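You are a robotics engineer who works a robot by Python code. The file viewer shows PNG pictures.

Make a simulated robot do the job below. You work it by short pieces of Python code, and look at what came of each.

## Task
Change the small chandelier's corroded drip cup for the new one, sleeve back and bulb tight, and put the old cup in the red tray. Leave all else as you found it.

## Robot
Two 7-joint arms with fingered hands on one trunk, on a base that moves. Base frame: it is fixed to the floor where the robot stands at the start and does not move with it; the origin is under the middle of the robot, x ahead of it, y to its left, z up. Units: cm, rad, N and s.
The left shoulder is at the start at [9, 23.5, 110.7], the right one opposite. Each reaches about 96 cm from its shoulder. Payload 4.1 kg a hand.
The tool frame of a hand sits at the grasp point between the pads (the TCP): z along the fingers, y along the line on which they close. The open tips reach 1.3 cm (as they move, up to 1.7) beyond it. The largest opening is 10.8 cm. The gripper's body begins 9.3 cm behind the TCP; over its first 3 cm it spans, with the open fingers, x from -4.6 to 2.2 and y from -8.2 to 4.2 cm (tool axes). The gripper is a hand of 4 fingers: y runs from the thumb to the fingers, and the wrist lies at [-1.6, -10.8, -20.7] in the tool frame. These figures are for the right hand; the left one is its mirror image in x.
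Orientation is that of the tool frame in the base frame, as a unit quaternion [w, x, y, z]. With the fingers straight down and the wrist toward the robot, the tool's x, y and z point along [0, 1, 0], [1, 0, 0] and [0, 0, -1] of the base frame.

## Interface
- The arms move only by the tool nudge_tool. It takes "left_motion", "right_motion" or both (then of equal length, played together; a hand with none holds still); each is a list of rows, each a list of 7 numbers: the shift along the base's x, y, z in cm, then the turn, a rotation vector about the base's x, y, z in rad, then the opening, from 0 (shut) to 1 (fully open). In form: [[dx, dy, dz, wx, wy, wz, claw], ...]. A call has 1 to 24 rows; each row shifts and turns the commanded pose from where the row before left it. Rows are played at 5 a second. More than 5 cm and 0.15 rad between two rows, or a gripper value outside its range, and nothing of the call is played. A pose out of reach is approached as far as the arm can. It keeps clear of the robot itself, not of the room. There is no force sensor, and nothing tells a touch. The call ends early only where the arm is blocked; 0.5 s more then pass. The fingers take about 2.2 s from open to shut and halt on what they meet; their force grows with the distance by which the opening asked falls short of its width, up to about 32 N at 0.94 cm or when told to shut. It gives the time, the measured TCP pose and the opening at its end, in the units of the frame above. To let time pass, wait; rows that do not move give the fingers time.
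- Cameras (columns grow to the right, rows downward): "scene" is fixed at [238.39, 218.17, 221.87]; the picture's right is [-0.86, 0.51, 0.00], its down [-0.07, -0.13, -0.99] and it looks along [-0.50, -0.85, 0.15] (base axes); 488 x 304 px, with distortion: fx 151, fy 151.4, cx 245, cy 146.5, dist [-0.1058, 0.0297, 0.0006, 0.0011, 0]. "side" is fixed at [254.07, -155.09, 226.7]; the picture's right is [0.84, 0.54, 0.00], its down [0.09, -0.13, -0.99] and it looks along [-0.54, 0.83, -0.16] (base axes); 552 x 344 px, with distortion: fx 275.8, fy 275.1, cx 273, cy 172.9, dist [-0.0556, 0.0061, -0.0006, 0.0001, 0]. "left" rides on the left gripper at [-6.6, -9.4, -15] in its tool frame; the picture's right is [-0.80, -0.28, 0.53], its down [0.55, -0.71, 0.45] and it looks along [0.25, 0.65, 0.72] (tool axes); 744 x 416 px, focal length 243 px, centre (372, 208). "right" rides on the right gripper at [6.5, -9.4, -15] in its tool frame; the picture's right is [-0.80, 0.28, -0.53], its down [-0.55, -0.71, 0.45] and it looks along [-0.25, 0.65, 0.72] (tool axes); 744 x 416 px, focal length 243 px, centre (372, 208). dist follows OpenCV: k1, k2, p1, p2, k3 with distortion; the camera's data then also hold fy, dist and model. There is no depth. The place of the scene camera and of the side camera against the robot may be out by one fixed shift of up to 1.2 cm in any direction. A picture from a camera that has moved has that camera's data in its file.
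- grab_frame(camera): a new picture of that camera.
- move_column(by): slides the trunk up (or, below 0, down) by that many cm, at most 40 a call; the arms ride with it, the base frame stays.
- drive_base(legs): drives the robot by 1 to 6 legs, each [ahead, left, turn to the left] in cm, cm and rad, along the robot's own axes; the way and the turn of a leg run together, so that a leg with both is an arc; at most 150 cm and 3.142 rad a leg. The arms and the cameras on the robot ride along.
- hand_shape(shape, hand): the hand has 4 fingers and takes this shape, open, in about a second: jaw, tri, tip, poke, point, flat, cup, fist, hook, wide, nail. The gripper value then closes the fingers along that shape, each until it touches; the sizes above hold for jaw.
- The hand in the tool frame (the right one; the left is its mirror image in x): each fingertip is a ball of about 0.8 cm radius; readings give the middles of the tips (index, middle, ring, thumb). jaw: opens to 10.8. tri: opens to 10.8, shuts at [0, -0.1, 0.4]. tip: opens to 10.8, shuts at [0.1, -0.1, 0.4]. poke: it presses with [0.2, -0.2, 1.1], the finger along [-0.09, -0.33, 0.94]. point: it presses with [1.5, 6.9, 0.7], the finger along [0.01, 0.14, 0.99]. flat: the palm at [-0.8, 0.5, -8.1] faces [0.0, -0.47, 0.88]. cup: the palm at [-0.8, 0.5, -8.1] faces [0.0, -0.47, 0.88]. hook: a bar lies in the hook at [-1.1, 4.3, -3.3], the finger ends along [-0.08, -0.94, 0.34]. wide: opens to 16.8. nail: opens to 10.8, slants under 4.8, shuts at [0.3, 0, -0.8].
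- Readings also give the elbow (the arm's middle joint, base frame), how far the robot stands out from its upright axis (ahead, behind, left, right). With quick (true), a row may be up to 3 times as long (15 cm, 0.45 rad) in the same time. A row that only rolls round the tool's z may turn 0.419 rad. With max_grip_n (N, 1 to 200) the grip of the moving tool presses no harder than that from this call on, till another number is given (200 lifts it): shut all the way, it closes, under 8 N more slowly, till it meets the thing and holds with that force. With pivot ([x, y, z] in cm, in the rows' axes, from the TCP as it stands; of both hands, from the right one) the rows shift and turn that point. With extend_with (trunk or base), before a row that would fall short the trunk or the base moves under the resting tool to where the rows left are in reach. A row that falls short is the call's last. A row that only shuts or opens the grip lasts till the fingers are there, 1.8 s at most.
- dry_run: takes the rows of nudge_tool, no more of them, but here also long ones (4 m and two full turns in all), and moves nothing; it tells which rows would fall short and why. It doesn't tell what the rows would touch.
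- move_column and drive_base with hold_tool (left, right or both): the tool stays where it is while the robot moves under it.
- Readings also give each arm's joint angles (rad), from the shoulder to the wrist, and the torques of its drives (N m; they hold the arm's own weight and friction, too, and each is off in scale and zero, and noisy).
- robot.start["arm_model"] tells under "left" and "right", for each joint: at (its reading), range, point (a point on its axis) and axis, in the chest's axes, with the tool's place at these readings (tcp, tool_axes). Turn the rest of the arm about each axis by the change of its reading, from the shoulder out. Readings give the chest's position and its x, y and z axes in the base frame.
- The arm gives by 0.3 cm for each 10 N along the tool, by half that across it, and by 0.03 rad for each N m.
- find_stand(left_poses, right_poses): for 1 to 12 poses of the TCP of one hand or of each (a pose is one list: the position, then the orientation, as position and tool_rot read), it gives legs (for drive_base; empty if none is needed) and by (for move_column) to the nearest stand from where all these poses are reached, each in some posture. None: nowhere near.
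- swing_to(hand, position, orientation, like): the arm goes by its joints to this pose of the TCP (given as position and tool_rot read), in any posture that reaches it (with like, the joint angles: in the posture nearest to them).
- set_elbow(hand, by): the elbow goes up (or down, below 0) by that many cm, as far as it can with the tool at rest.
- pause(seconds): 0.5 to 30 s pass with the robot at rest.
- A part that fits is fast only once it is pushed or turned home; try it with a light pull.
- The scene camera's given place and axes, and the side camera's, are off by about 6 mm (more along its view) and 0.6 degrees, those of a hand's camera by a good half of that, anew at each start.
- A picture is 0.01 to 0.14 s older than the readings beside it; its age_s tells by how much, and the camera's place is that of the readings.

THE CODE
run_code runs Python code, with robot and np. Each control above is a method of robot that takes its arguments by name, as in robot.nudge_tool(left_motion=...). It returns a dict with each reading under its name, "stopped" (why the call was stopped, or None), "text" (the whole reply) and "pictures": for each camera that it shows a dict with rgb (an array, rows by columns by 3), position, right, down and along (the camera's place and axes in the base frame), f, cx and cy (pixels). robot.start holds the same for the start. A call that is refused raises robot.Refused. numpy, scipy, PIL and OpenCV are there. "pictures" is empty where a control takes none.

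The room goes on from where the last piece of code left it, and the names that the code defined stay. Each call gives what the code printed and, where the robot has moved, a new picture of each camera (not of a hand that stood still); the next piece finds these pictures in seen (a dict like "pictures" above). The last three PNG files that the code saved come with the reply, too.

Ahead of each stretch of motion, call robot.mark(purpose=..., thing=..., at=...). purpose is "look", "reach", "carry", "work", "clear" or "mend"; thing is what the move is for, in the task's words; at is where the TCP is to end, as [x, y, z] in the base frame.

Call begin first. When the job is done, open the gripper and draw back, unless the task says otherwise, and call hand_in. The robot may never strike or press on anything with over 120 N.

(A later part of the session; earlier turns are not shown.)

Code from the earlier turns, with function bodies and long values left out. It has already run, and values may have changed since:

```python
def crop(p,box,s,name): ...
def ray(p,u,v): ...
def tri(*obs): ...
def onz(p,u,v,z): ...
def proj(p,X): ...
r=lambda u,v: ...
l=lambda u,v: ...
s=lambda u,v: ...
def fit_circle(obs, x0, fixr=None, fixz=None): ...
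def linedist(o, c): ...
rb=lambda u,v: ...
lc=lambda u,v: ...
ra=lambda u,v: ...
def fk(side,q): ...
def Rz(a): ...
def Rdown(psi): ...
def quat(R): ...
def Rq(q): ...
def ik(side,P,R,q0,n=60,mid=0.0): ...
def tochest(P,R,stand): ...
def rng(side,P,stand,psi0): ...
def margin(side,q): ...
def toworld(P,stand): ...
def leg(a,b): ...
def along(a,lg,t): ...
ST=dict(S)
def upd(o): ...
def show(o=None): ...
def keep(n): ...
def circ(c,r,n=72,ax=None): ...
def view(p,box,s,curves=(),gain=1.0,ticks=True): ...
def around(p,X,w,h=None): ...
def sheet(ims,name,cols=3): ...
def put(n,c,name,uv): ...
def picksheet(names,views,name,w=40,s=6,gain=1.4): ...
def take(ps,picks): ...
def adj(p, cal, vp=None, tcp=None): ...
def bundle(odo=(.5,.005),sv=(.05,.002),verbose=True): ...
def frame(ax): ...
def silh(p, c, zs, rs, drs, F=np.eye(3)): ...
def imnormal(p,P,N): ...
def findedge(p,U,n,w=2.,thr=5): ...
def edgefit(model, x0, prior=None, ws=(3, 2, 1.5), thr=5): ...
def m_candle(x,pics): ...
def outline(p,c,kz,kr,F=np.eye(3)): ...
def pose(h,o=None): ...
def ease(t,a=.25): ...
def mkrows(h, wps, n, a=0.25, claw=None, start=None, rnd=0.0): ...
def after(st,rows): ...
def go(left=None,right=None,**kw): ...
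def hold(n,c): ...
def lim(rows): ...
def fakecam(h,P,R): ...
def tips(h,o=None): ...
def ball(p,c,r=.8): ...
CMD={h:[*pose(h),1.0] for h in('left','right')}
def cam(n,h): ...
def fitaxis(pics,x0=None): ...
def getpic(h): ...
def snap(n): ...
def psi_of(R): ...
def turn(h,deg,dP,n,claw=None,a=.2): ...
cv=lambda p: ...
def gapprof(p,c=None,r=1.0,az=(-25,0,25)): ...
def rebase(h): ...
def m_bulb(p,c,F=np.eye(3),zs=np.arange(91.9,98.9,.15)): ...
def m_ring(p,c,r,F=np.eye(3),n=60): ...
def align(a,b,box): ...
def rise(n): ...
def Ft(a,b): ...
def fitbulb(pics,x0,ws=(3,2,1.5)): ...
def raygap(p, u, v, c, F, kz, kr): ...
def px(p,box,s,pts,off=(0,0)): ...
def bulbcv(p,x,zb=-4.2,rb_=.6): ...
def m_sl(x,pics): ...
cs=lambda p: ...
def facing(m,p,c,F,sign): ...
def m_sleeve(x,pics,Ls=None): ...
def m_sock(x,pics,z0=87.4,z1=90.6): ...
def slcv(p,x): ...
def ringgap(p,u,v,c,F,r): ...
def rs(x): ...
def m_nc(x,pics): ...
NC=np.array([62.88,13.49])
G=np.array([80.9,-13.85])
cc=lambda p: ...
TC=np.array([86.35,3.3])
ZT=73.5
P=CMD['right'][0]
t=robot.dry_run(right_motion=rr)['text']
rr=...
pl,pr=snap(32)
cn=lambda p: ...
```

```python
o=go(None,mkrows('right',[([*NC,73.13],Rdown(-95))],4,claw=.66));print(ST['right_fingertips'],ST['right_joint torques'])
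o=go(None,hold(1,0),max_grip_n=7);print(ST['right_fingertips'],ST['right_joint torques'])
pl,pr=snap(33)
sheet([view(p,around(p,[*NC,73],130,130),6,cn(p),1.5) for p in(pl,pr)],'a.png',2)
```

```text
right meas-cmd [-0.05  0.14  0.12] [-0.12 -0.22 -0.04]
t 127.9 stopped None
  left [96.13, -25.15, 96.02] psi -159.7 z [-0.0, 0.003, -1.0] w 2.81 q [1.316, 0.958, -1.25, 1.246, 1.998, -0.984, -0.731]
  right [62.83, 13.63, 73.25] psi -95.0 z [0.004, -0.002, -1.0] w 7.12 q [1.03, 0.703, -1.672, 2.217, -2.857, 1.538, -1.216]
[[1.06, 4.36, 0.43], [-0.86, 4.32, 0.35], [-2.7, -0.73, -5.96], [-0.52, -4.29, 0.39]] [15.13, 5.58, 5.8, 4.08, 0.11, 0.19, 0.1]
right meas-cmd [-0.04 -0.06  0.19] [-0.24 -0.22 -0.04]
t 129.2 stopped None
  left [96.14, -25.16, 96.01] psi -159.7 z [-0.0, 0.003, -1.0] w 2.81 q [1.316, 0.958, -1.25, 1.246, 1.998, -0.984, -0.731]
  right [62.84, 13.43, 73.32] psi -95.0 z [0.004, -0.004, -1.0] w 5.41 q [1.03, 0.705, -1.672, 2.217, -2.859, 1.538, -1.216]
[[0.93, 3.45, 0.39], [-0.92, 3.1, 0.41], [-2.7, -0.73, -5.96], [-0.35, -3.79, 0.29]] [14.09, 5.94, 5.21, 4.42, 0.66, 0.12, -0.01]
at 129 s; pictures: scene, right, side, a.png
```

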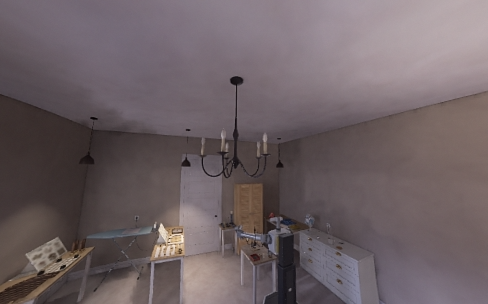

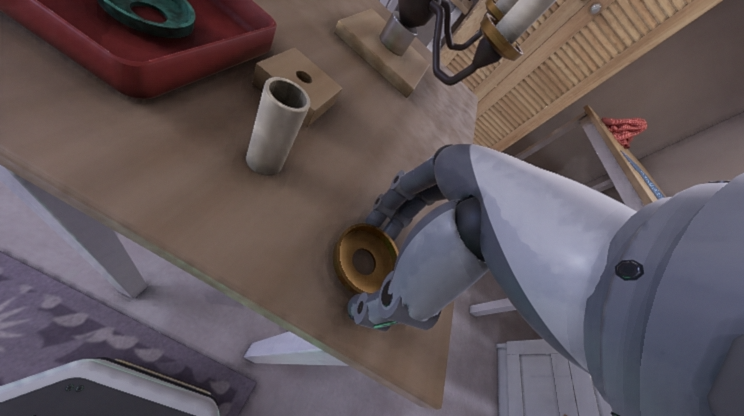

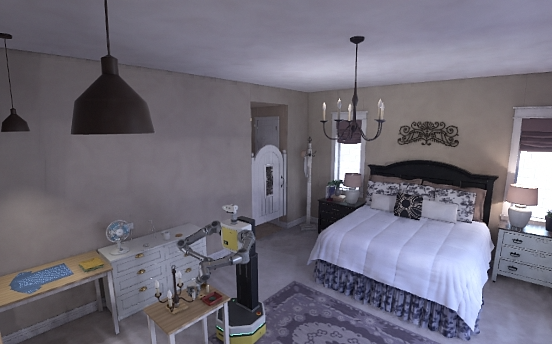

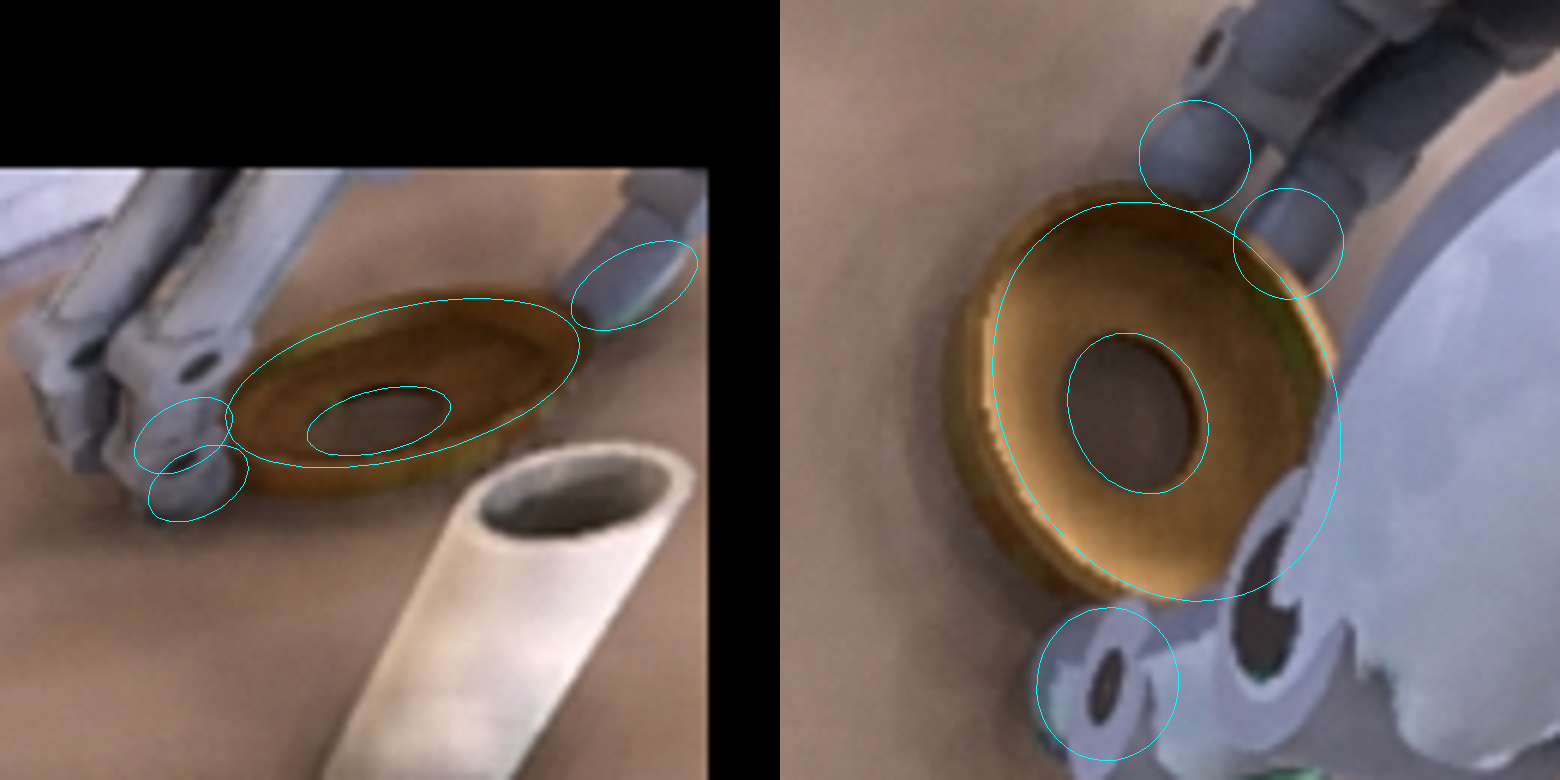

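```python
o=go(None,[[0,0,.08,0,0,0,0.],[0,0,.07,0,0,0,0.]]+hold(2,0),max_grip_n=9);print(ST['right_fingertips'],ST['right_joint torques'])
pl,pr=snap(34)
sheet([view(p,around(p,[*NC,73],130,130),6,cn(p),1.5) for p in(pl,pr)],'a.png',2)
```

```text
right meas-cmd [-0.11  0.09  0.05] [ 0.22 -0.24  0.07]
t 131.2 stopped None
  left [96.12, -25.16, 96.01] psi -159.7 z [0.001, 0.004, -1.0] w 2.81 q [1.316, 0.958, -1.25, 1.246, 1.998, -0.984, -0.731]
  right [62.77, 13.58, 73.33] psi -94.9 z [0.004, 0.004, -1.0] w 4.91 q [1.03, 0.703, -1.67, 2.217, -2.852, 1.536, -1.216]
[[1.03, 3.21, 0.38], [-1.03, 3.05, 0.41], [-2.73, -0.43, -7.07], [-0.32, -3.47, 0.26]] [15.49, 5.52, 6.69, 4.67, -0.02, 0.24, 0.12]
at 131 s; pictures: scene, right, side, a.png
```

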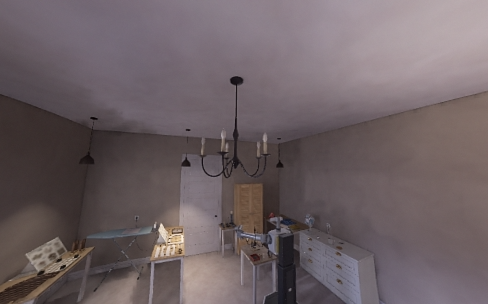

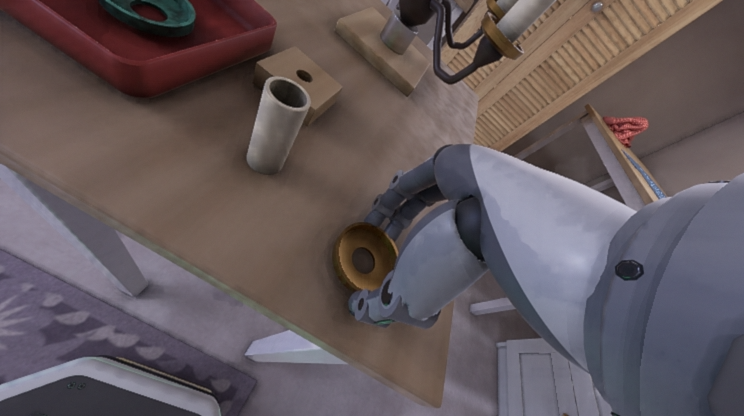

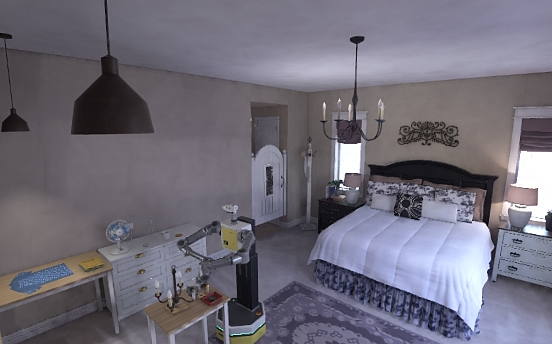

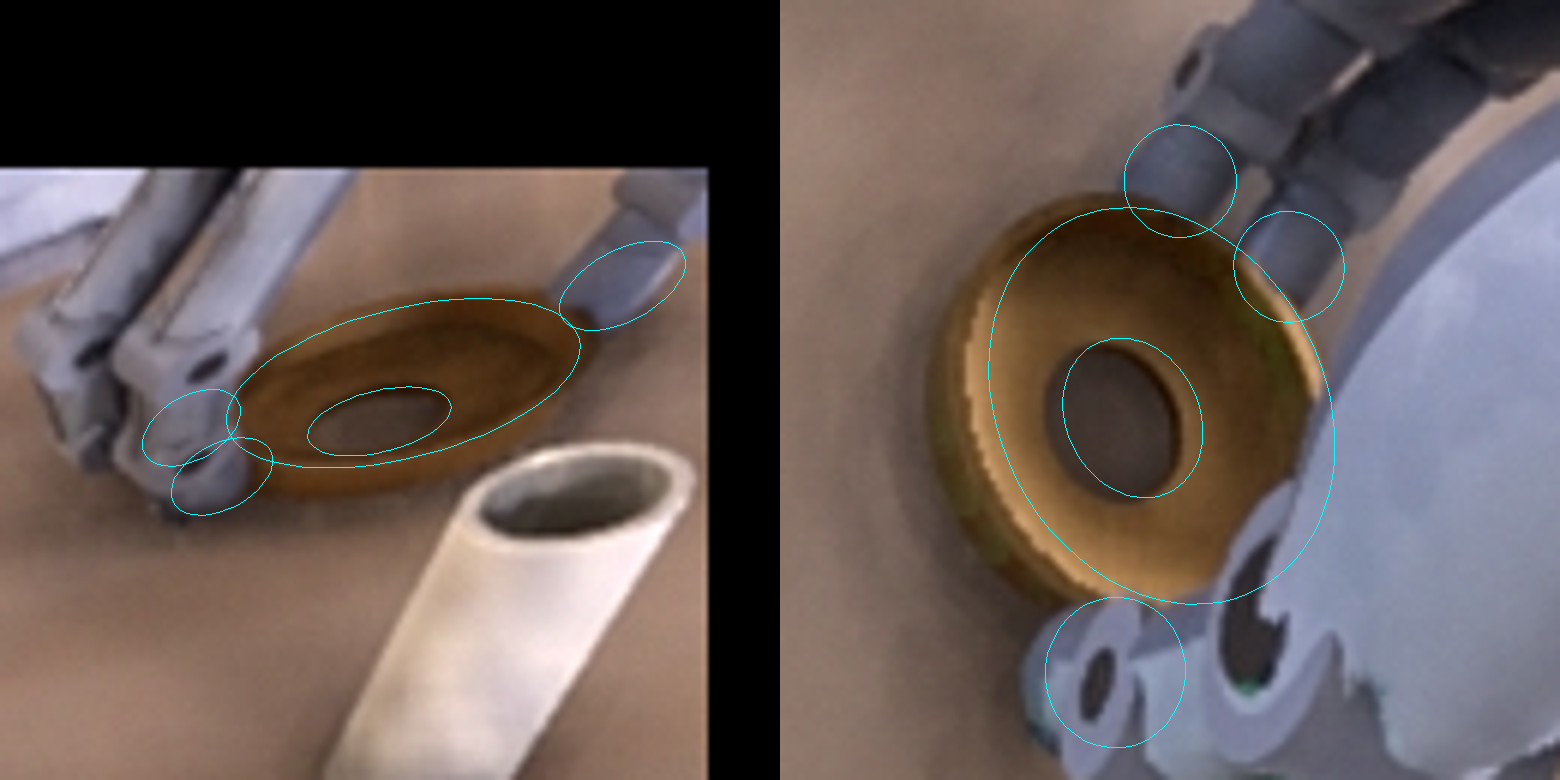

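```python
robot.mark(purpose='carry',thing='new drip cup onto the socket',at=[*map(float,G),85.8])
P=CMD['right'][0]
o=go(None,mkrows('right',[(P+[0,0,2.5],Rdown(-95))],5,a=.4));print(ST['right_fingertips'],ST['right_joint torques'])
pl,pr=snap(35)
sheet([view(cam(n,'right'),(320,205,420,315),7,(),1.6) for n in(34,35)],'a.png',2)
```

```text
right meas-cmd [-0.15  0.08  0.04] [ 0.22 -0.24 -0.04]
t 132.7 stopped None
  left [96.11, -25.17, 96.01] psi -159.7 z [0.001, 0.004, -1.0] w 2.8 q [1.316, 0.96, -1.25, 1.248, 1.998, -0.984, -0.731]
  right [62.73, 13.57, 75.82] psi -95.0 z [0.004, 0.004, -1.0] w 4.98 q [1.066, 0.723, -1.646, 2.265, -2.803, 1.567, -1.218]
[[0.82, 3.18, 0.34], [-1.03, 3.05, 0.41], [-2.73, -0.43, -7.07], [-0.32, -3.47, 0.26]] [15.46, 5.4, 6.89, 4.46, -0.02, 0.25, 0.13]
at 133 s; pictures: scene, right, side, a.png
```

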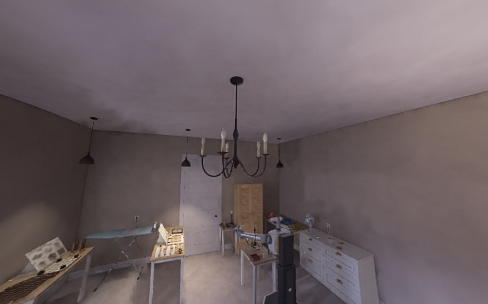

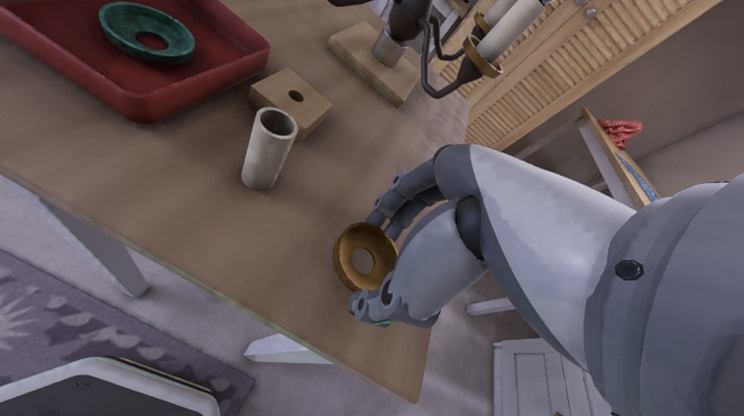

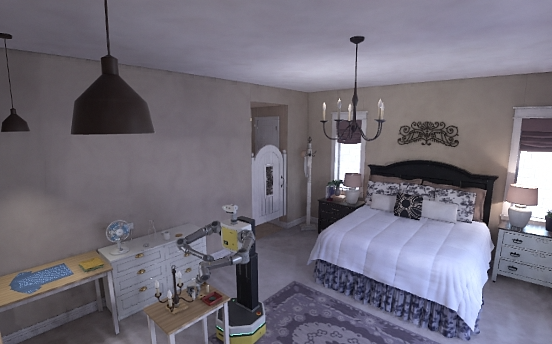

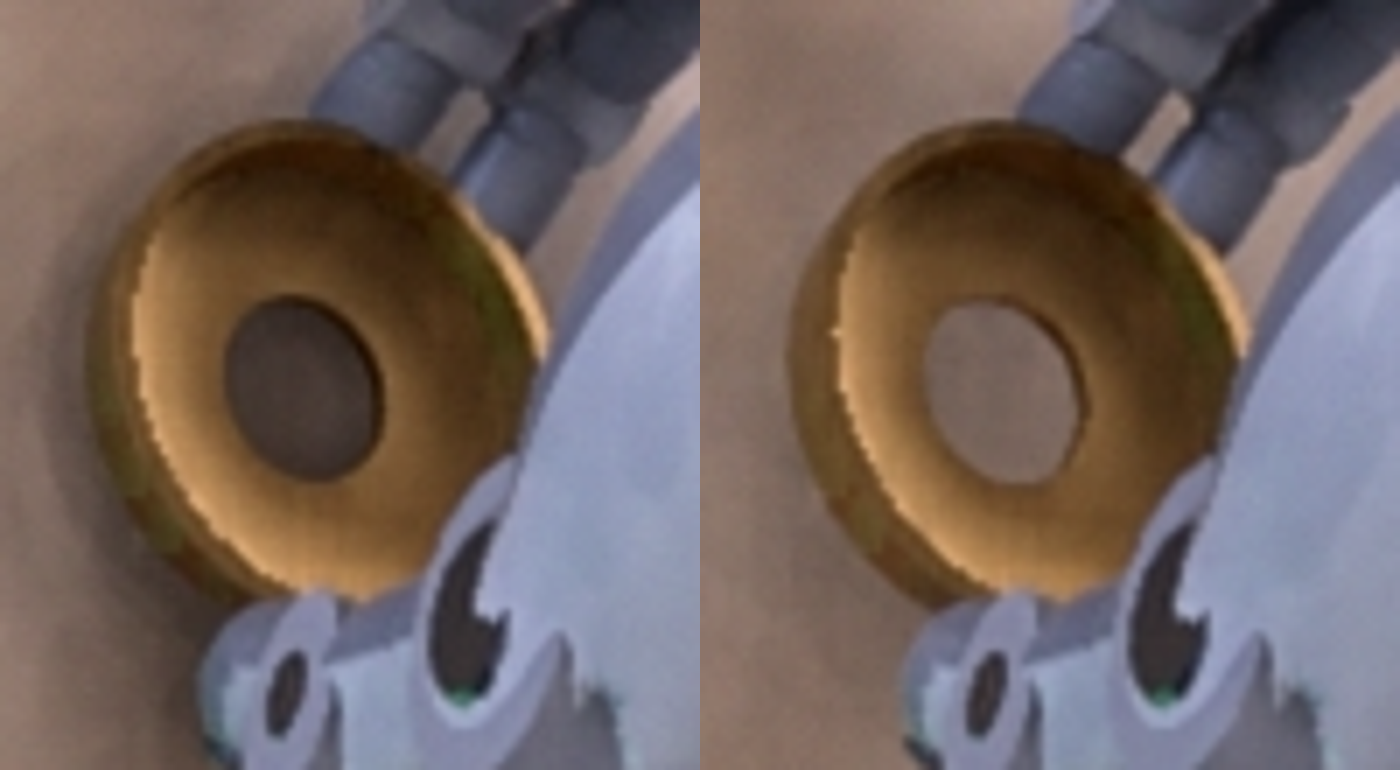

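```python
P=CMD['right'][0]
rr=mkrows('right',[(P+[1,-1,7],Rdown(-93)),([76,-5,95.5],Rdown(-78)),([*(G-[.1,0]),95.5],Rdown(-75)),([*(G-[.1,0]),93.4],Rdown(-75))],24,a=.35,rnd=1.8);print(lim(rr))
t=robot.dry_run(right_motion=rr)['text'];print(t)
if t.startswith('every'):
    o=go(None,rr);print(ST['right_fingertips'],ST['right_joint torques'])
    pl,pr=snap(36)
    sheet([view(p,around(p,[*G,90],110,130),7,(),1.6) for p in(pl,pr)],'a.png',2)
```

```text
(np.float64(2.83), np.float64(0.03))
every row is in reach
right fingertips at the last pose, as now bent (base frame): [[82.4, -16.6, 92.9], [80.5, -16.9, 92.9], [78.0, -14.1, 100.4], [79.5, -10.5, 93.0]]
right meas-cmd [0.03 0.15 0.  ] [-0.11 -0.01  0.06]
t 138.8 stopped None
  left [96.15, -25.17, 96.0] psi -159.7 z [-0.002, 0.004, -1.0] w 2.81 q [1.316, 0.962, -1.25, 1.253, 1.997, -0.983, -0.728]
  right [80.83, -13.7, 93.4] psi -74.9 z [0.0, -0.002, -1.0] w 4.97 q [1.497, 0.456, -1.375, 1.395, -2.138, 1.077, -2.08]
[[1.04, 3.14, 0.43], [-0.93, 2.98, 0.43], [-2.73, -0.43, -7.07], [-0.32, -3.47, 0.26]] [24.26, 6.87, 10.2, 0.64, 0.24, -0.44, 0.05]
at 139 s; pictures: scene, right, side, a.png
```

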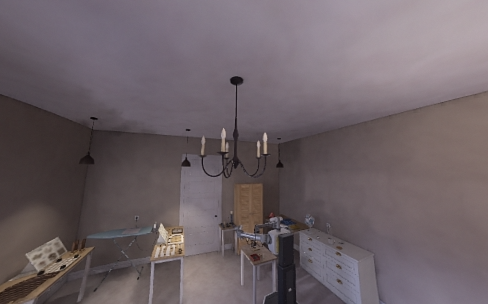

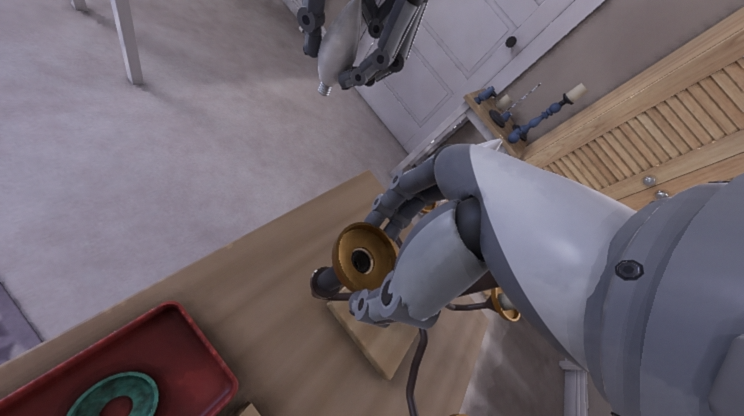

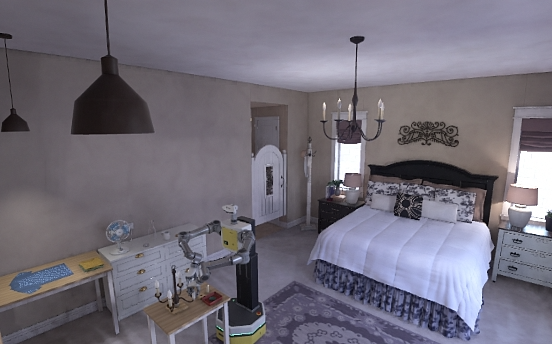

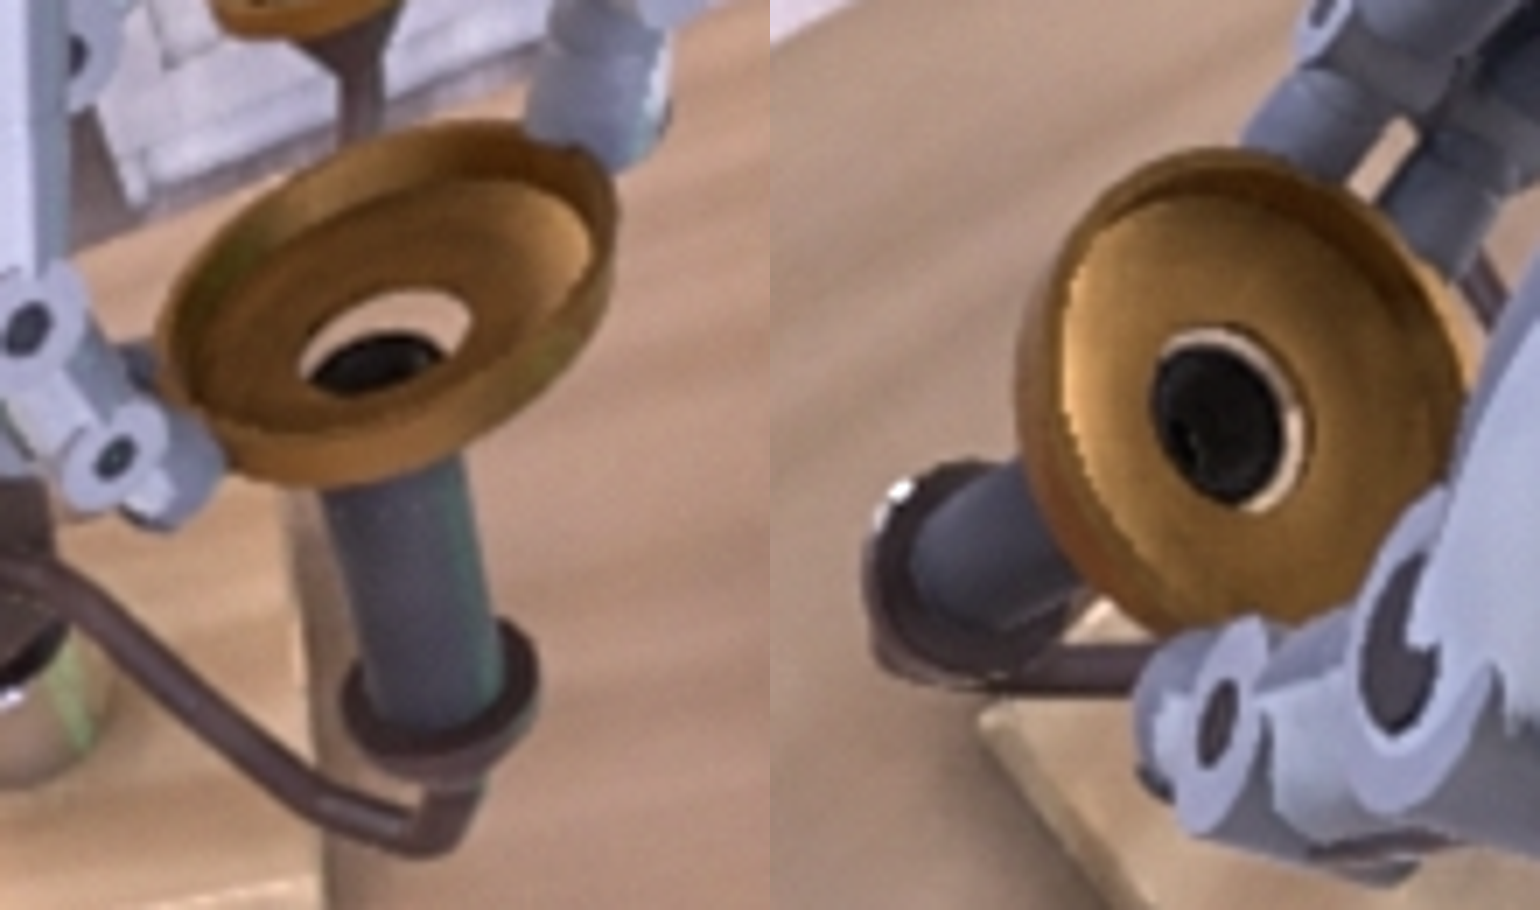

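```python
def lat(p):
    w=G-np.array(p['position'][:2]);w/=np.linalg.norm(w);return np.array([-w[1],w[0]]),w
def socklat(p,z0,z1):
    n,w=lat(p);x,e,k=edgefit(lambda x:m_sock([*(G+x[0]*n),x[1]],[p],z0,z1),[0,.97],ws=(2.5,1.5),thr=3);return x,e,k
def holelat(p,z):
    n,w=lat(p)
    def m(x):
        c=np.array([*(G+x[0]*n),x[1]]);I=np.eye(3)
        return [facing(m_ring(p,c,x[2],n=90),p,c,I,1),facing(m_ring(p,c-[0,0,.2],x[2],n=90),p,c-[0,0,.2],I,-1)]
    return edgefit(m,[0,z,1.09],ws=(2.5,1.5,1.2),thr=4)
A=[];b=[];ims=[]
for p,(z0,z1) in((pl,(85.8,89)),(pr,(85.3,87.3))):
    s_=socklat(p,z0,z1);h_=holelat(p,92.2);n,w=lat(p);print(n,np.round(s_[0],3).tolist(),s_[1:],np.round(h_[0],3).tolist(),h_[1:])
    A.append(n);b.append(h_[0][0]-s_[0][0]);cs_=G+s_[0][0]*n;ch=G+h_[0][0]*n
    ims.append(view(p,around(p,[*G,89.5],70,90),10,outline(p,[*cs_,0],[84.5,91.35],[s_[0][1]]*2)+[circ([*cs_,91.35],s_[0][1]),circ([*ch,h_[0][1]],h_[0][2]),circ([*ch,h_[0][1]-.2],h_[0][2])],1.7))
print('hole minus socket',np.linalg.solve(A,b),b)
sheet(ims,'a.png',2)
```

```text
[-0.08 -1.  ] [-0.012, 0.971] (np.float64(0.06821846088871404), 43) [-0.281, 92.203, 1.048] (np.float64(0.1462031303179862), 81)
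[ 0.94 -0.33] [0.016, 1.046] (np.float64(0.13922243226491754), 18) [0.015, 91.922, 1.069] (np.float64(0.08752755843900906), 69)
hole minus socket [0.09 0.26] [np.float64(-0.26918330434475296), np.float64(-0.0017705725975482953)]
at 139 s; pictures: a.png
```

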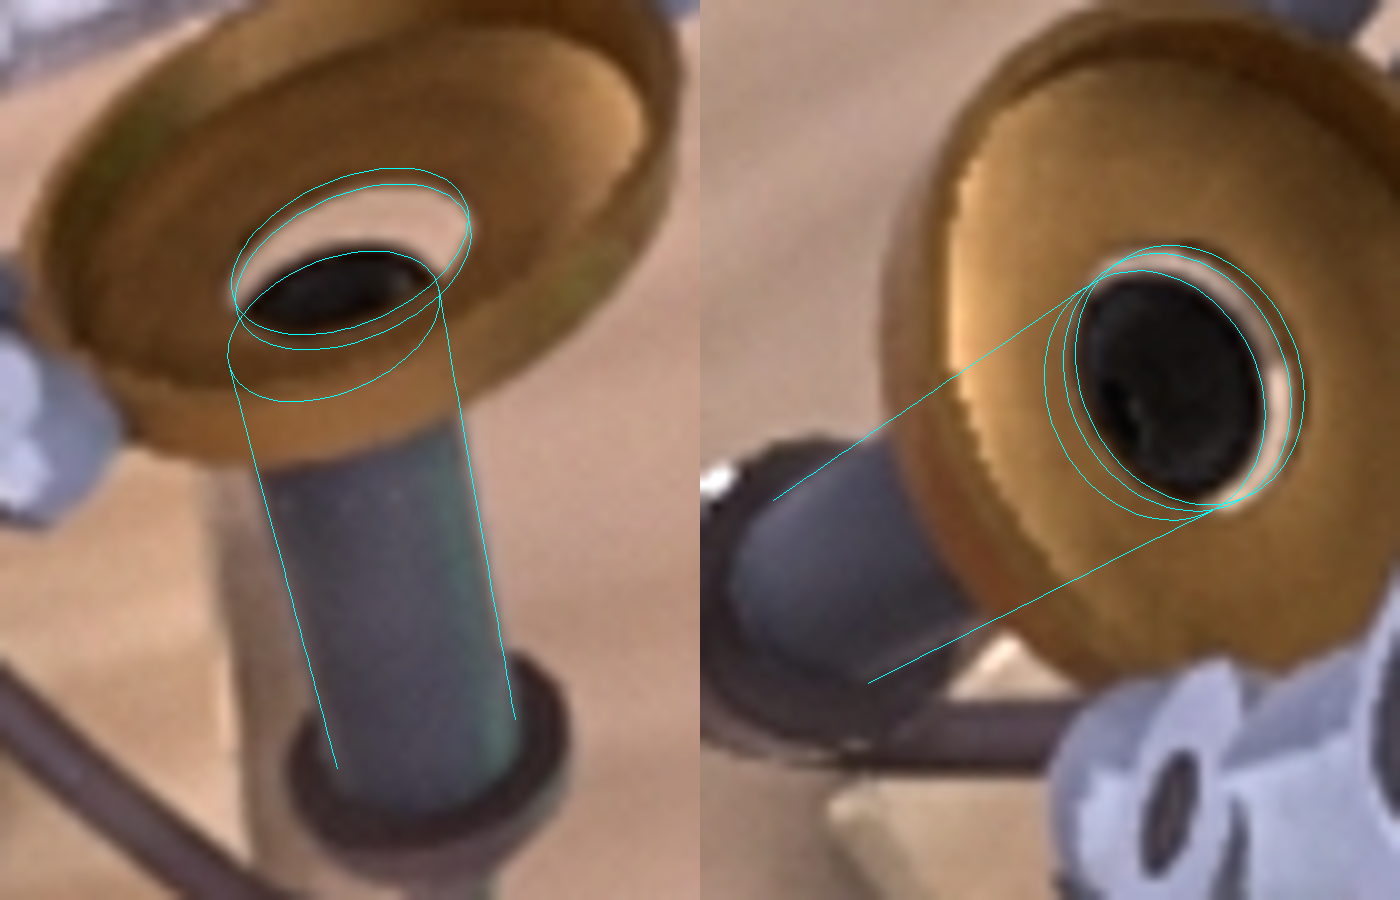

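```python
def socktop(p,amax=.35):
    n,w=lat(p)
    def m(x):
        c=np.array([*(G+x[0]*n),x[1]]);p_,P,N,ok=m_ring(p,c,.96,n=90);D=(P-c)[:,:2]/.96
        zz=np.arange(85.5,87.3 if p['position'][0]<95 else 88.6,.15)
        return [(p_,P,N,(D@w)>amax),(p,*silh(p,[c[0],c[1],0],zz,.97+0*zz,0*zz))]
    return edgefit(m,[0,91.35],ws=(1.5,1.2),thr=3)
def cupcheck(z):
    A=[];b=[];ims=[]
    for p in(pl,pr):
        s_=socktop(p);h_=holelat(p,z);n,w=lat(p);print(n,np.round(s_[0],3).tolist(),s_[1:],np.round(h_[0],3).tolist(),h_[1:])
        A.append(n);b.append(h_[0][0]-s_[0][0]);cs_=G+s_[0][0]*n;ch=G+h_[0][0]*n
        ims+=[view(p,around(p,[*G,91.5],50,50),14,c,1.7) for c in((),[circ([*cs_,s_[0][1]],.96),circ([*ch,h_[0][1]],h_[0][2])])]
    print('hole minus socket',np.linalg.solve(A,b),b);sheet(ims,'a.png',2)
P=CMD['right'][0]
o=go(None,mkrows('right',[(P+[-.09,-.26,-.3],Rdown(-75))],3,a=.4))
pl,pr=snap(37);cupcheck(91.75)
```

```text
right meas-cmd [-0.09  0.16 -0.01] [-0.11 -0.01  0.06]
t 139.9 stopped None
  left [96.15, -25.18, 95.99] psi -159.7 z [-0.002, 0.004, -1.0] w 2.74 q [1.316, 0.962, -1.25, 1.253, 1.997, -0.983, -0.728]
  right [80.62, -13.95, 93.09] psi -74.9 z [0.0, -0.002, -1.0] w 4.98 q [1.492, 0.456, -1.377, 1.386, -2.138, 1.07, -2.087]
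[-0.08 -1.  ] [-0.01, 91.478] (np.float64(0.11025292240434122), 77) [0.014, 91.766, 0.888] (np.float64(0.1359559170346268), 54)
[ 0.95 -0.32] [0.002, 91.448] (np.float64(0.05685773175141859), 55) [-0.019, 91.776, 0.893] (np.float64(0.3014775906281617), 84)
hole minus socket [-0.03 -0.02] [np.float64(0.023651320899657748), np.float64(-0.021692984117298683)]
at 140 s; pictures: scene, side, a.png
```

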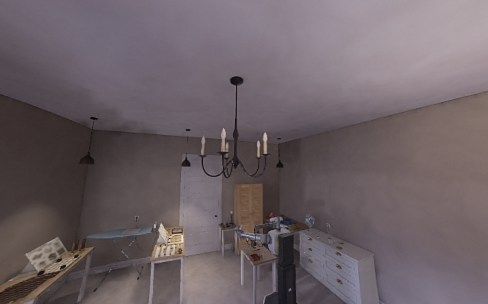

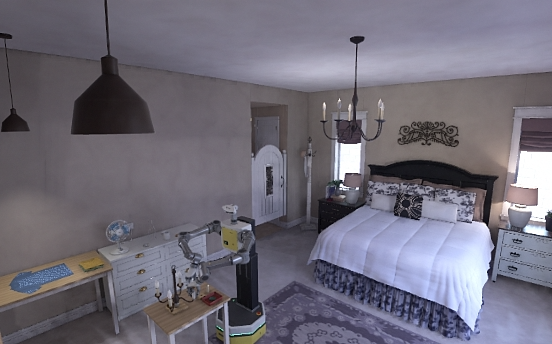

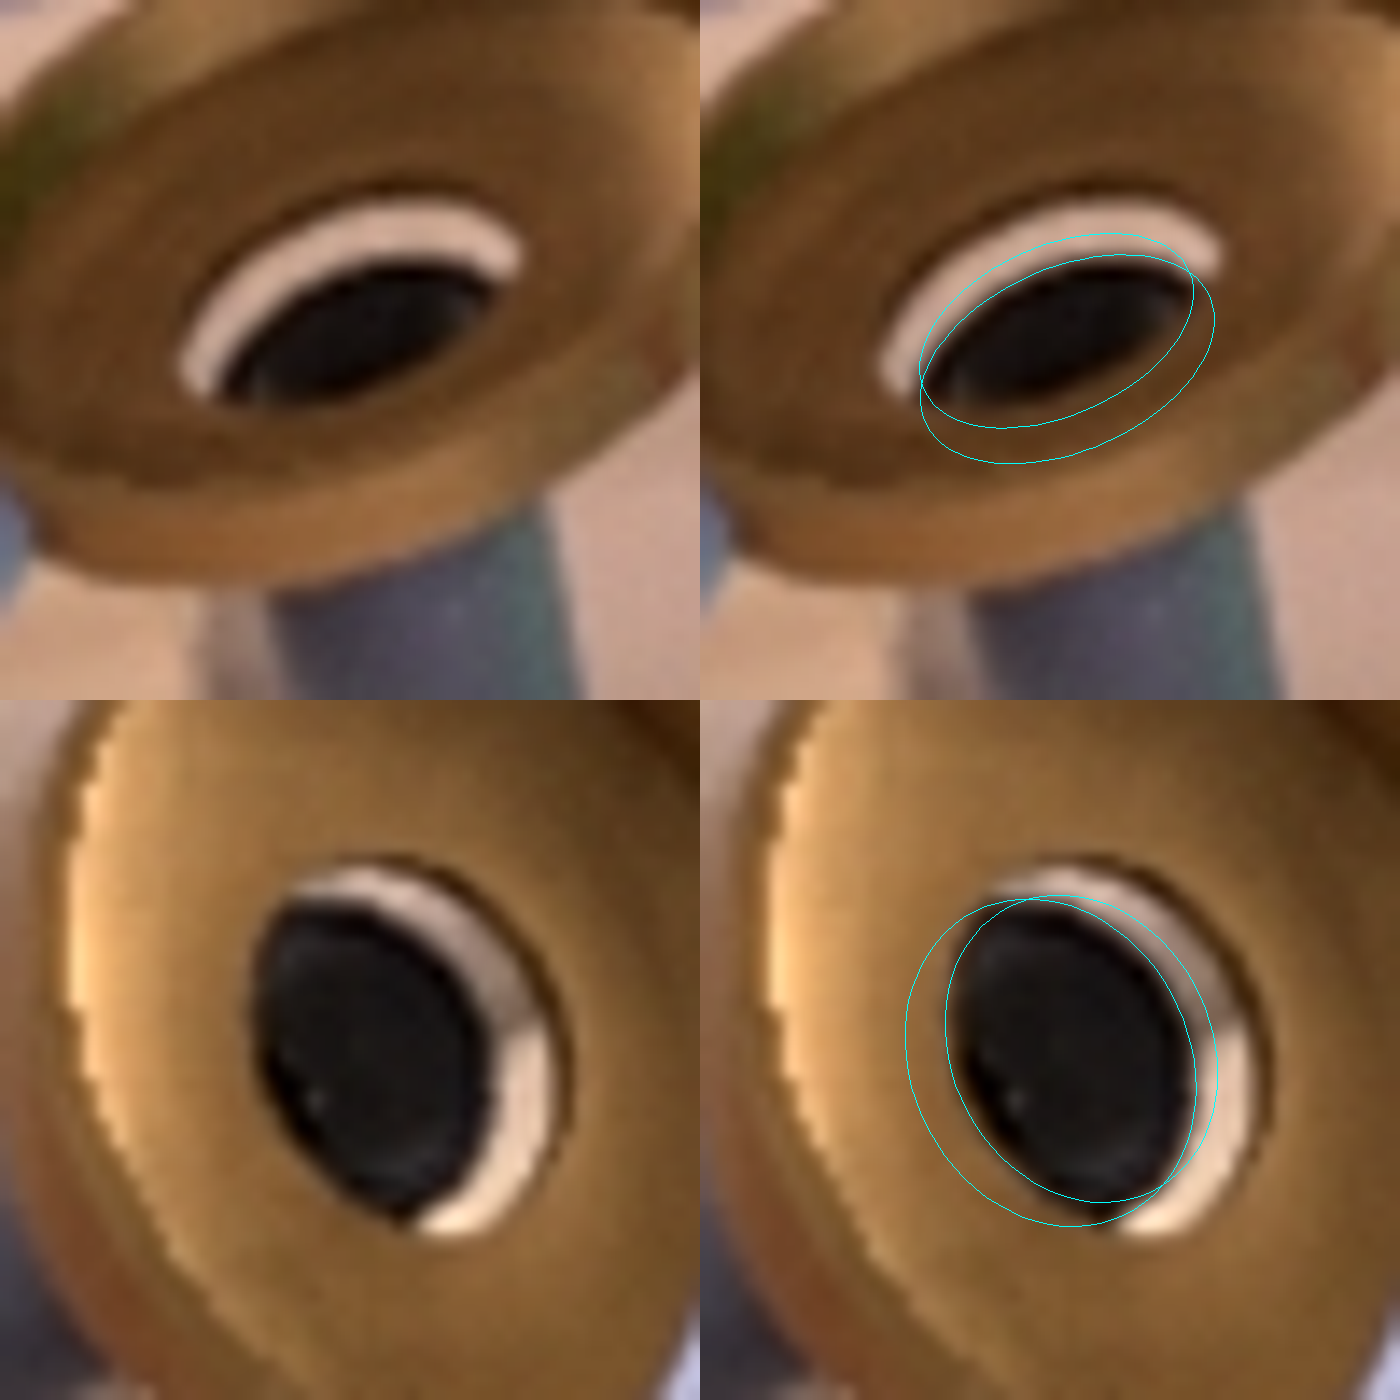

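```python
def holelat(p,z):
    n,w=lat(p)
    def m(x):
        c=np.array([*(G+x[0]*n),x[1]]);I=np.eye(3)
        return [facing(m_ring(p,c,1.07,n=90),p,c,I,1),facing(m_ring(p,c-[0,0,.2],1.07,n=90),p,c-[0,0,.2],I,-1)]
    x,e,k=edgefit(m,[0,z],ws=(1.2,1.,1.),thr=4);return np.r_[x,1.07],e,k
cupcheck(91.92)
```

```text
[-0.08 -1.  ] [-0.01, 91.478] (np.float64(0.11025292240434122), 77) [0.034, 92.102, 1.07] (np.float64(0.2907162284372566), 84)
[ 0.95 -0.32] [0.002, 91.448] (np.float64(0.05685773175141859), 55) [-0.081, 92.034, 1.07] (np.float64(0.2709741942073602), 77)
hole minus socket [-0.1  -0.04] [np.float64(0.04359252825513984), np.float64(-0.08314480195658139)]
at 140 s; pictures: a.png
```

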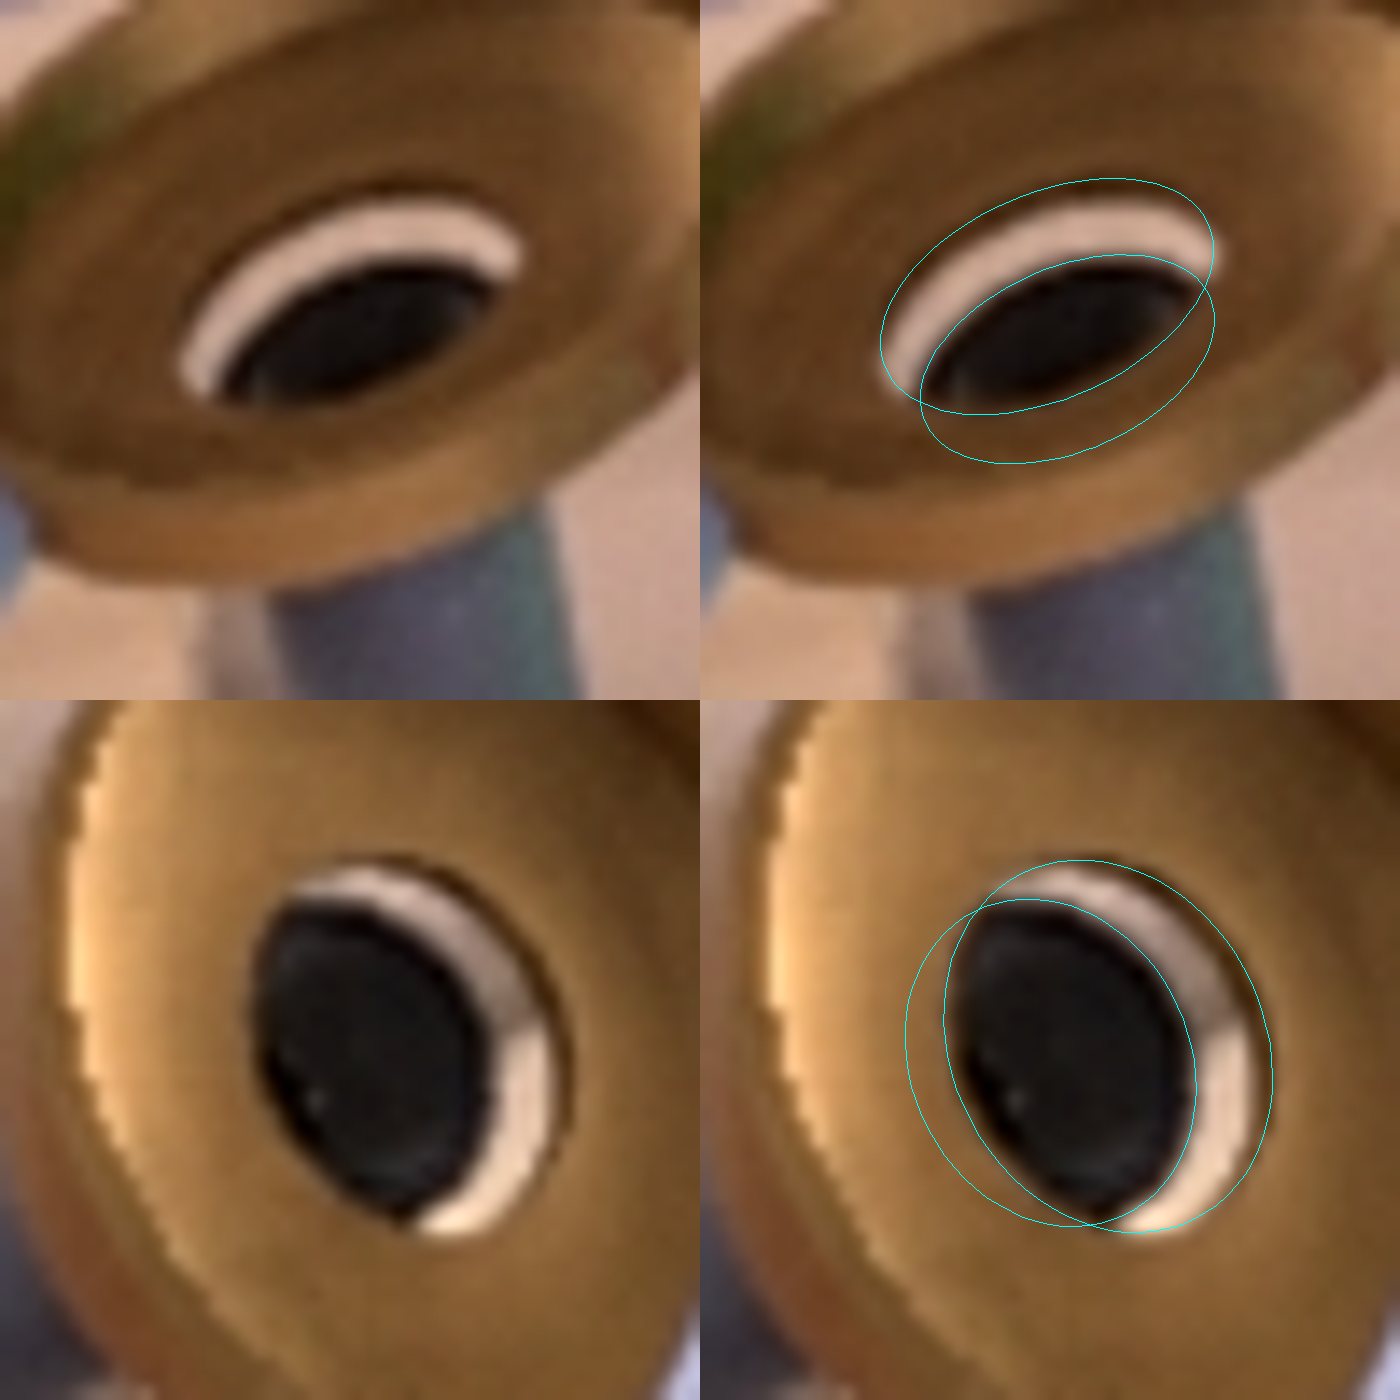

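```python
o=go(None,[[.08,.02,-.1,0,0,0,0.]]+[[0,0,-.22,0,0,0,0.]]*5);print(ST['right_fingertips'],ST['right_joint torques'])
pl,pr=snap(38)
sheet([view(p,around(p,[*G,90],100,110),7,(),1.6) for p in(pl,pr)],'a.png',2)
```

```text
right meas-cmd [-0.05  0.16 -0.06] [-0.11 -0.01  0.06]
t 141.6 stopped None
  left [96.15, -25.18, 95.99] psi -159.7 z [-0.002, 0.004, -1.0] w 2.78 q [1.316, 0.962, -1.25, 1.253, 1.997, -0.983, -0.728]
  right [80.74, -13.93, 91.84] psi -74.9 z [0.0, -0.002, -1.0] w 4.98 q [1.478, 0.445, -1.388, 1.379, -2.157, 1.058, -2.077]
[[0.91, 3.18, 0.42], [-0.93, 2.98, 0.43], [-2.73, -0.43, -7.07], [-0.32, -3.47, 0.26]] [24.25, 6.97, 10.57, 0.36, 0.29, -0.47, 0.04]
at 142 s; pictures: scene, right, side, a.png
```

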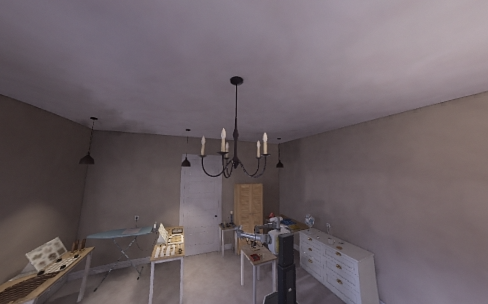

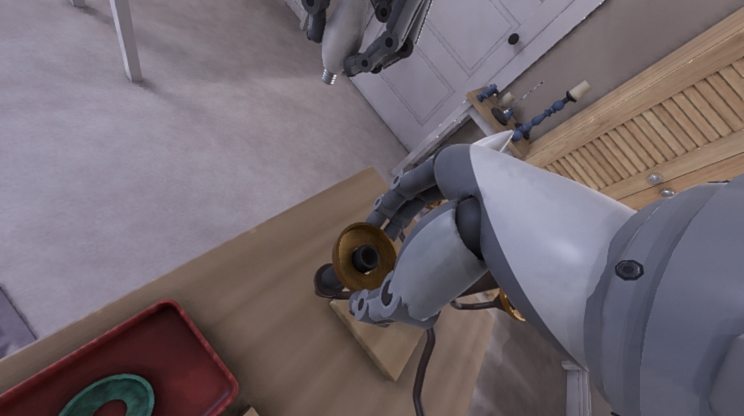

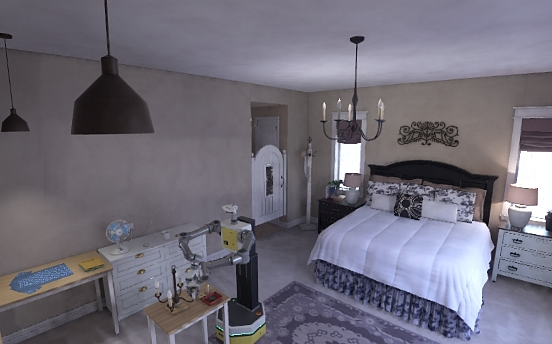

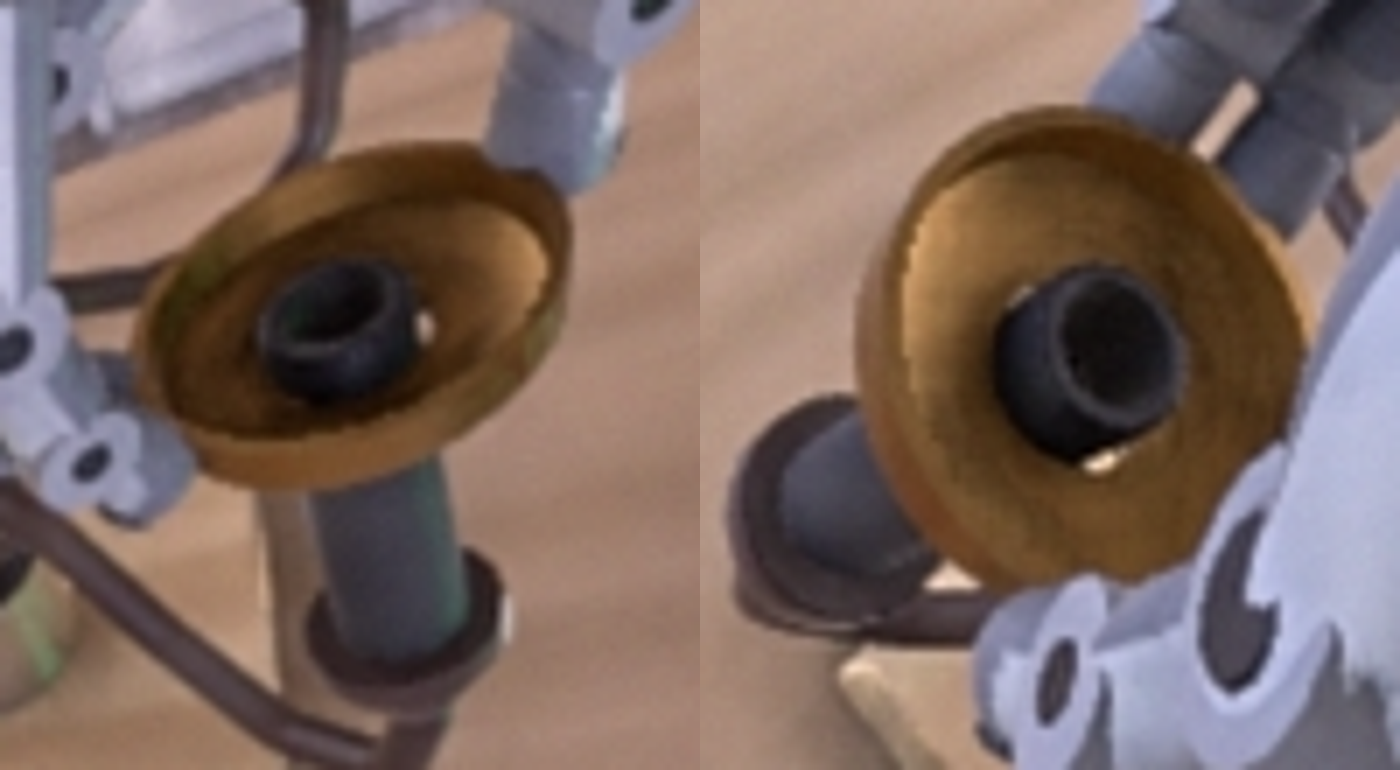

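```python
P=CMD['right'][0]
o=go(None,mkrows('right',[(np.array([P[0]+.02,P[1]-.05,85.75]),Rdown(-75))],13,a=.35));print(ST['right_fingertips'],ST['right_joint torques'])
pl,pr=snap(39)
sheet([view(p,around(p,[*G,86],120,120),6,[circ([*G,85.55],2.9)],1.5) for p in(pl,pr)],'a.png',2)
sheet([view(cam(n,'left'),around(cam(27,'left'),[*G,85],70,60),10,(),1.5) for n in(27,39)],'b.png',2)
```

```text
right meas-cmd [-0.15  0.11  0.01] [-0.11 -0.01  0.06]
t 144.7 stopped None
  left [96.16, -25.18, 96.0] psi -159.7 z [-0.002, 0.004, -1.0] w 2.7 q [1.309, 0.958, -1.251, 1.25, 1.995, -0.976, -0.733]
  right [80.66, -14.03, 85.76] psi -74.9 z [0.0, -0.002, -1.0] w 4.93 q [1.379, 0.393, -1.408, 1.314, -2.258, 0.997, -2.065]
[[0.91, 3.18, 0.42], [-0.93, 2.98, 0.43], [-2.73, -0.43, -7.07], [-0.32, -3.47, 0.26]] [23.65, 6.22, 9.32, 1.37, 0.29, -0.41, 0.13]
at 145 s; pictures: scene, right, side, a.png, b.png
```

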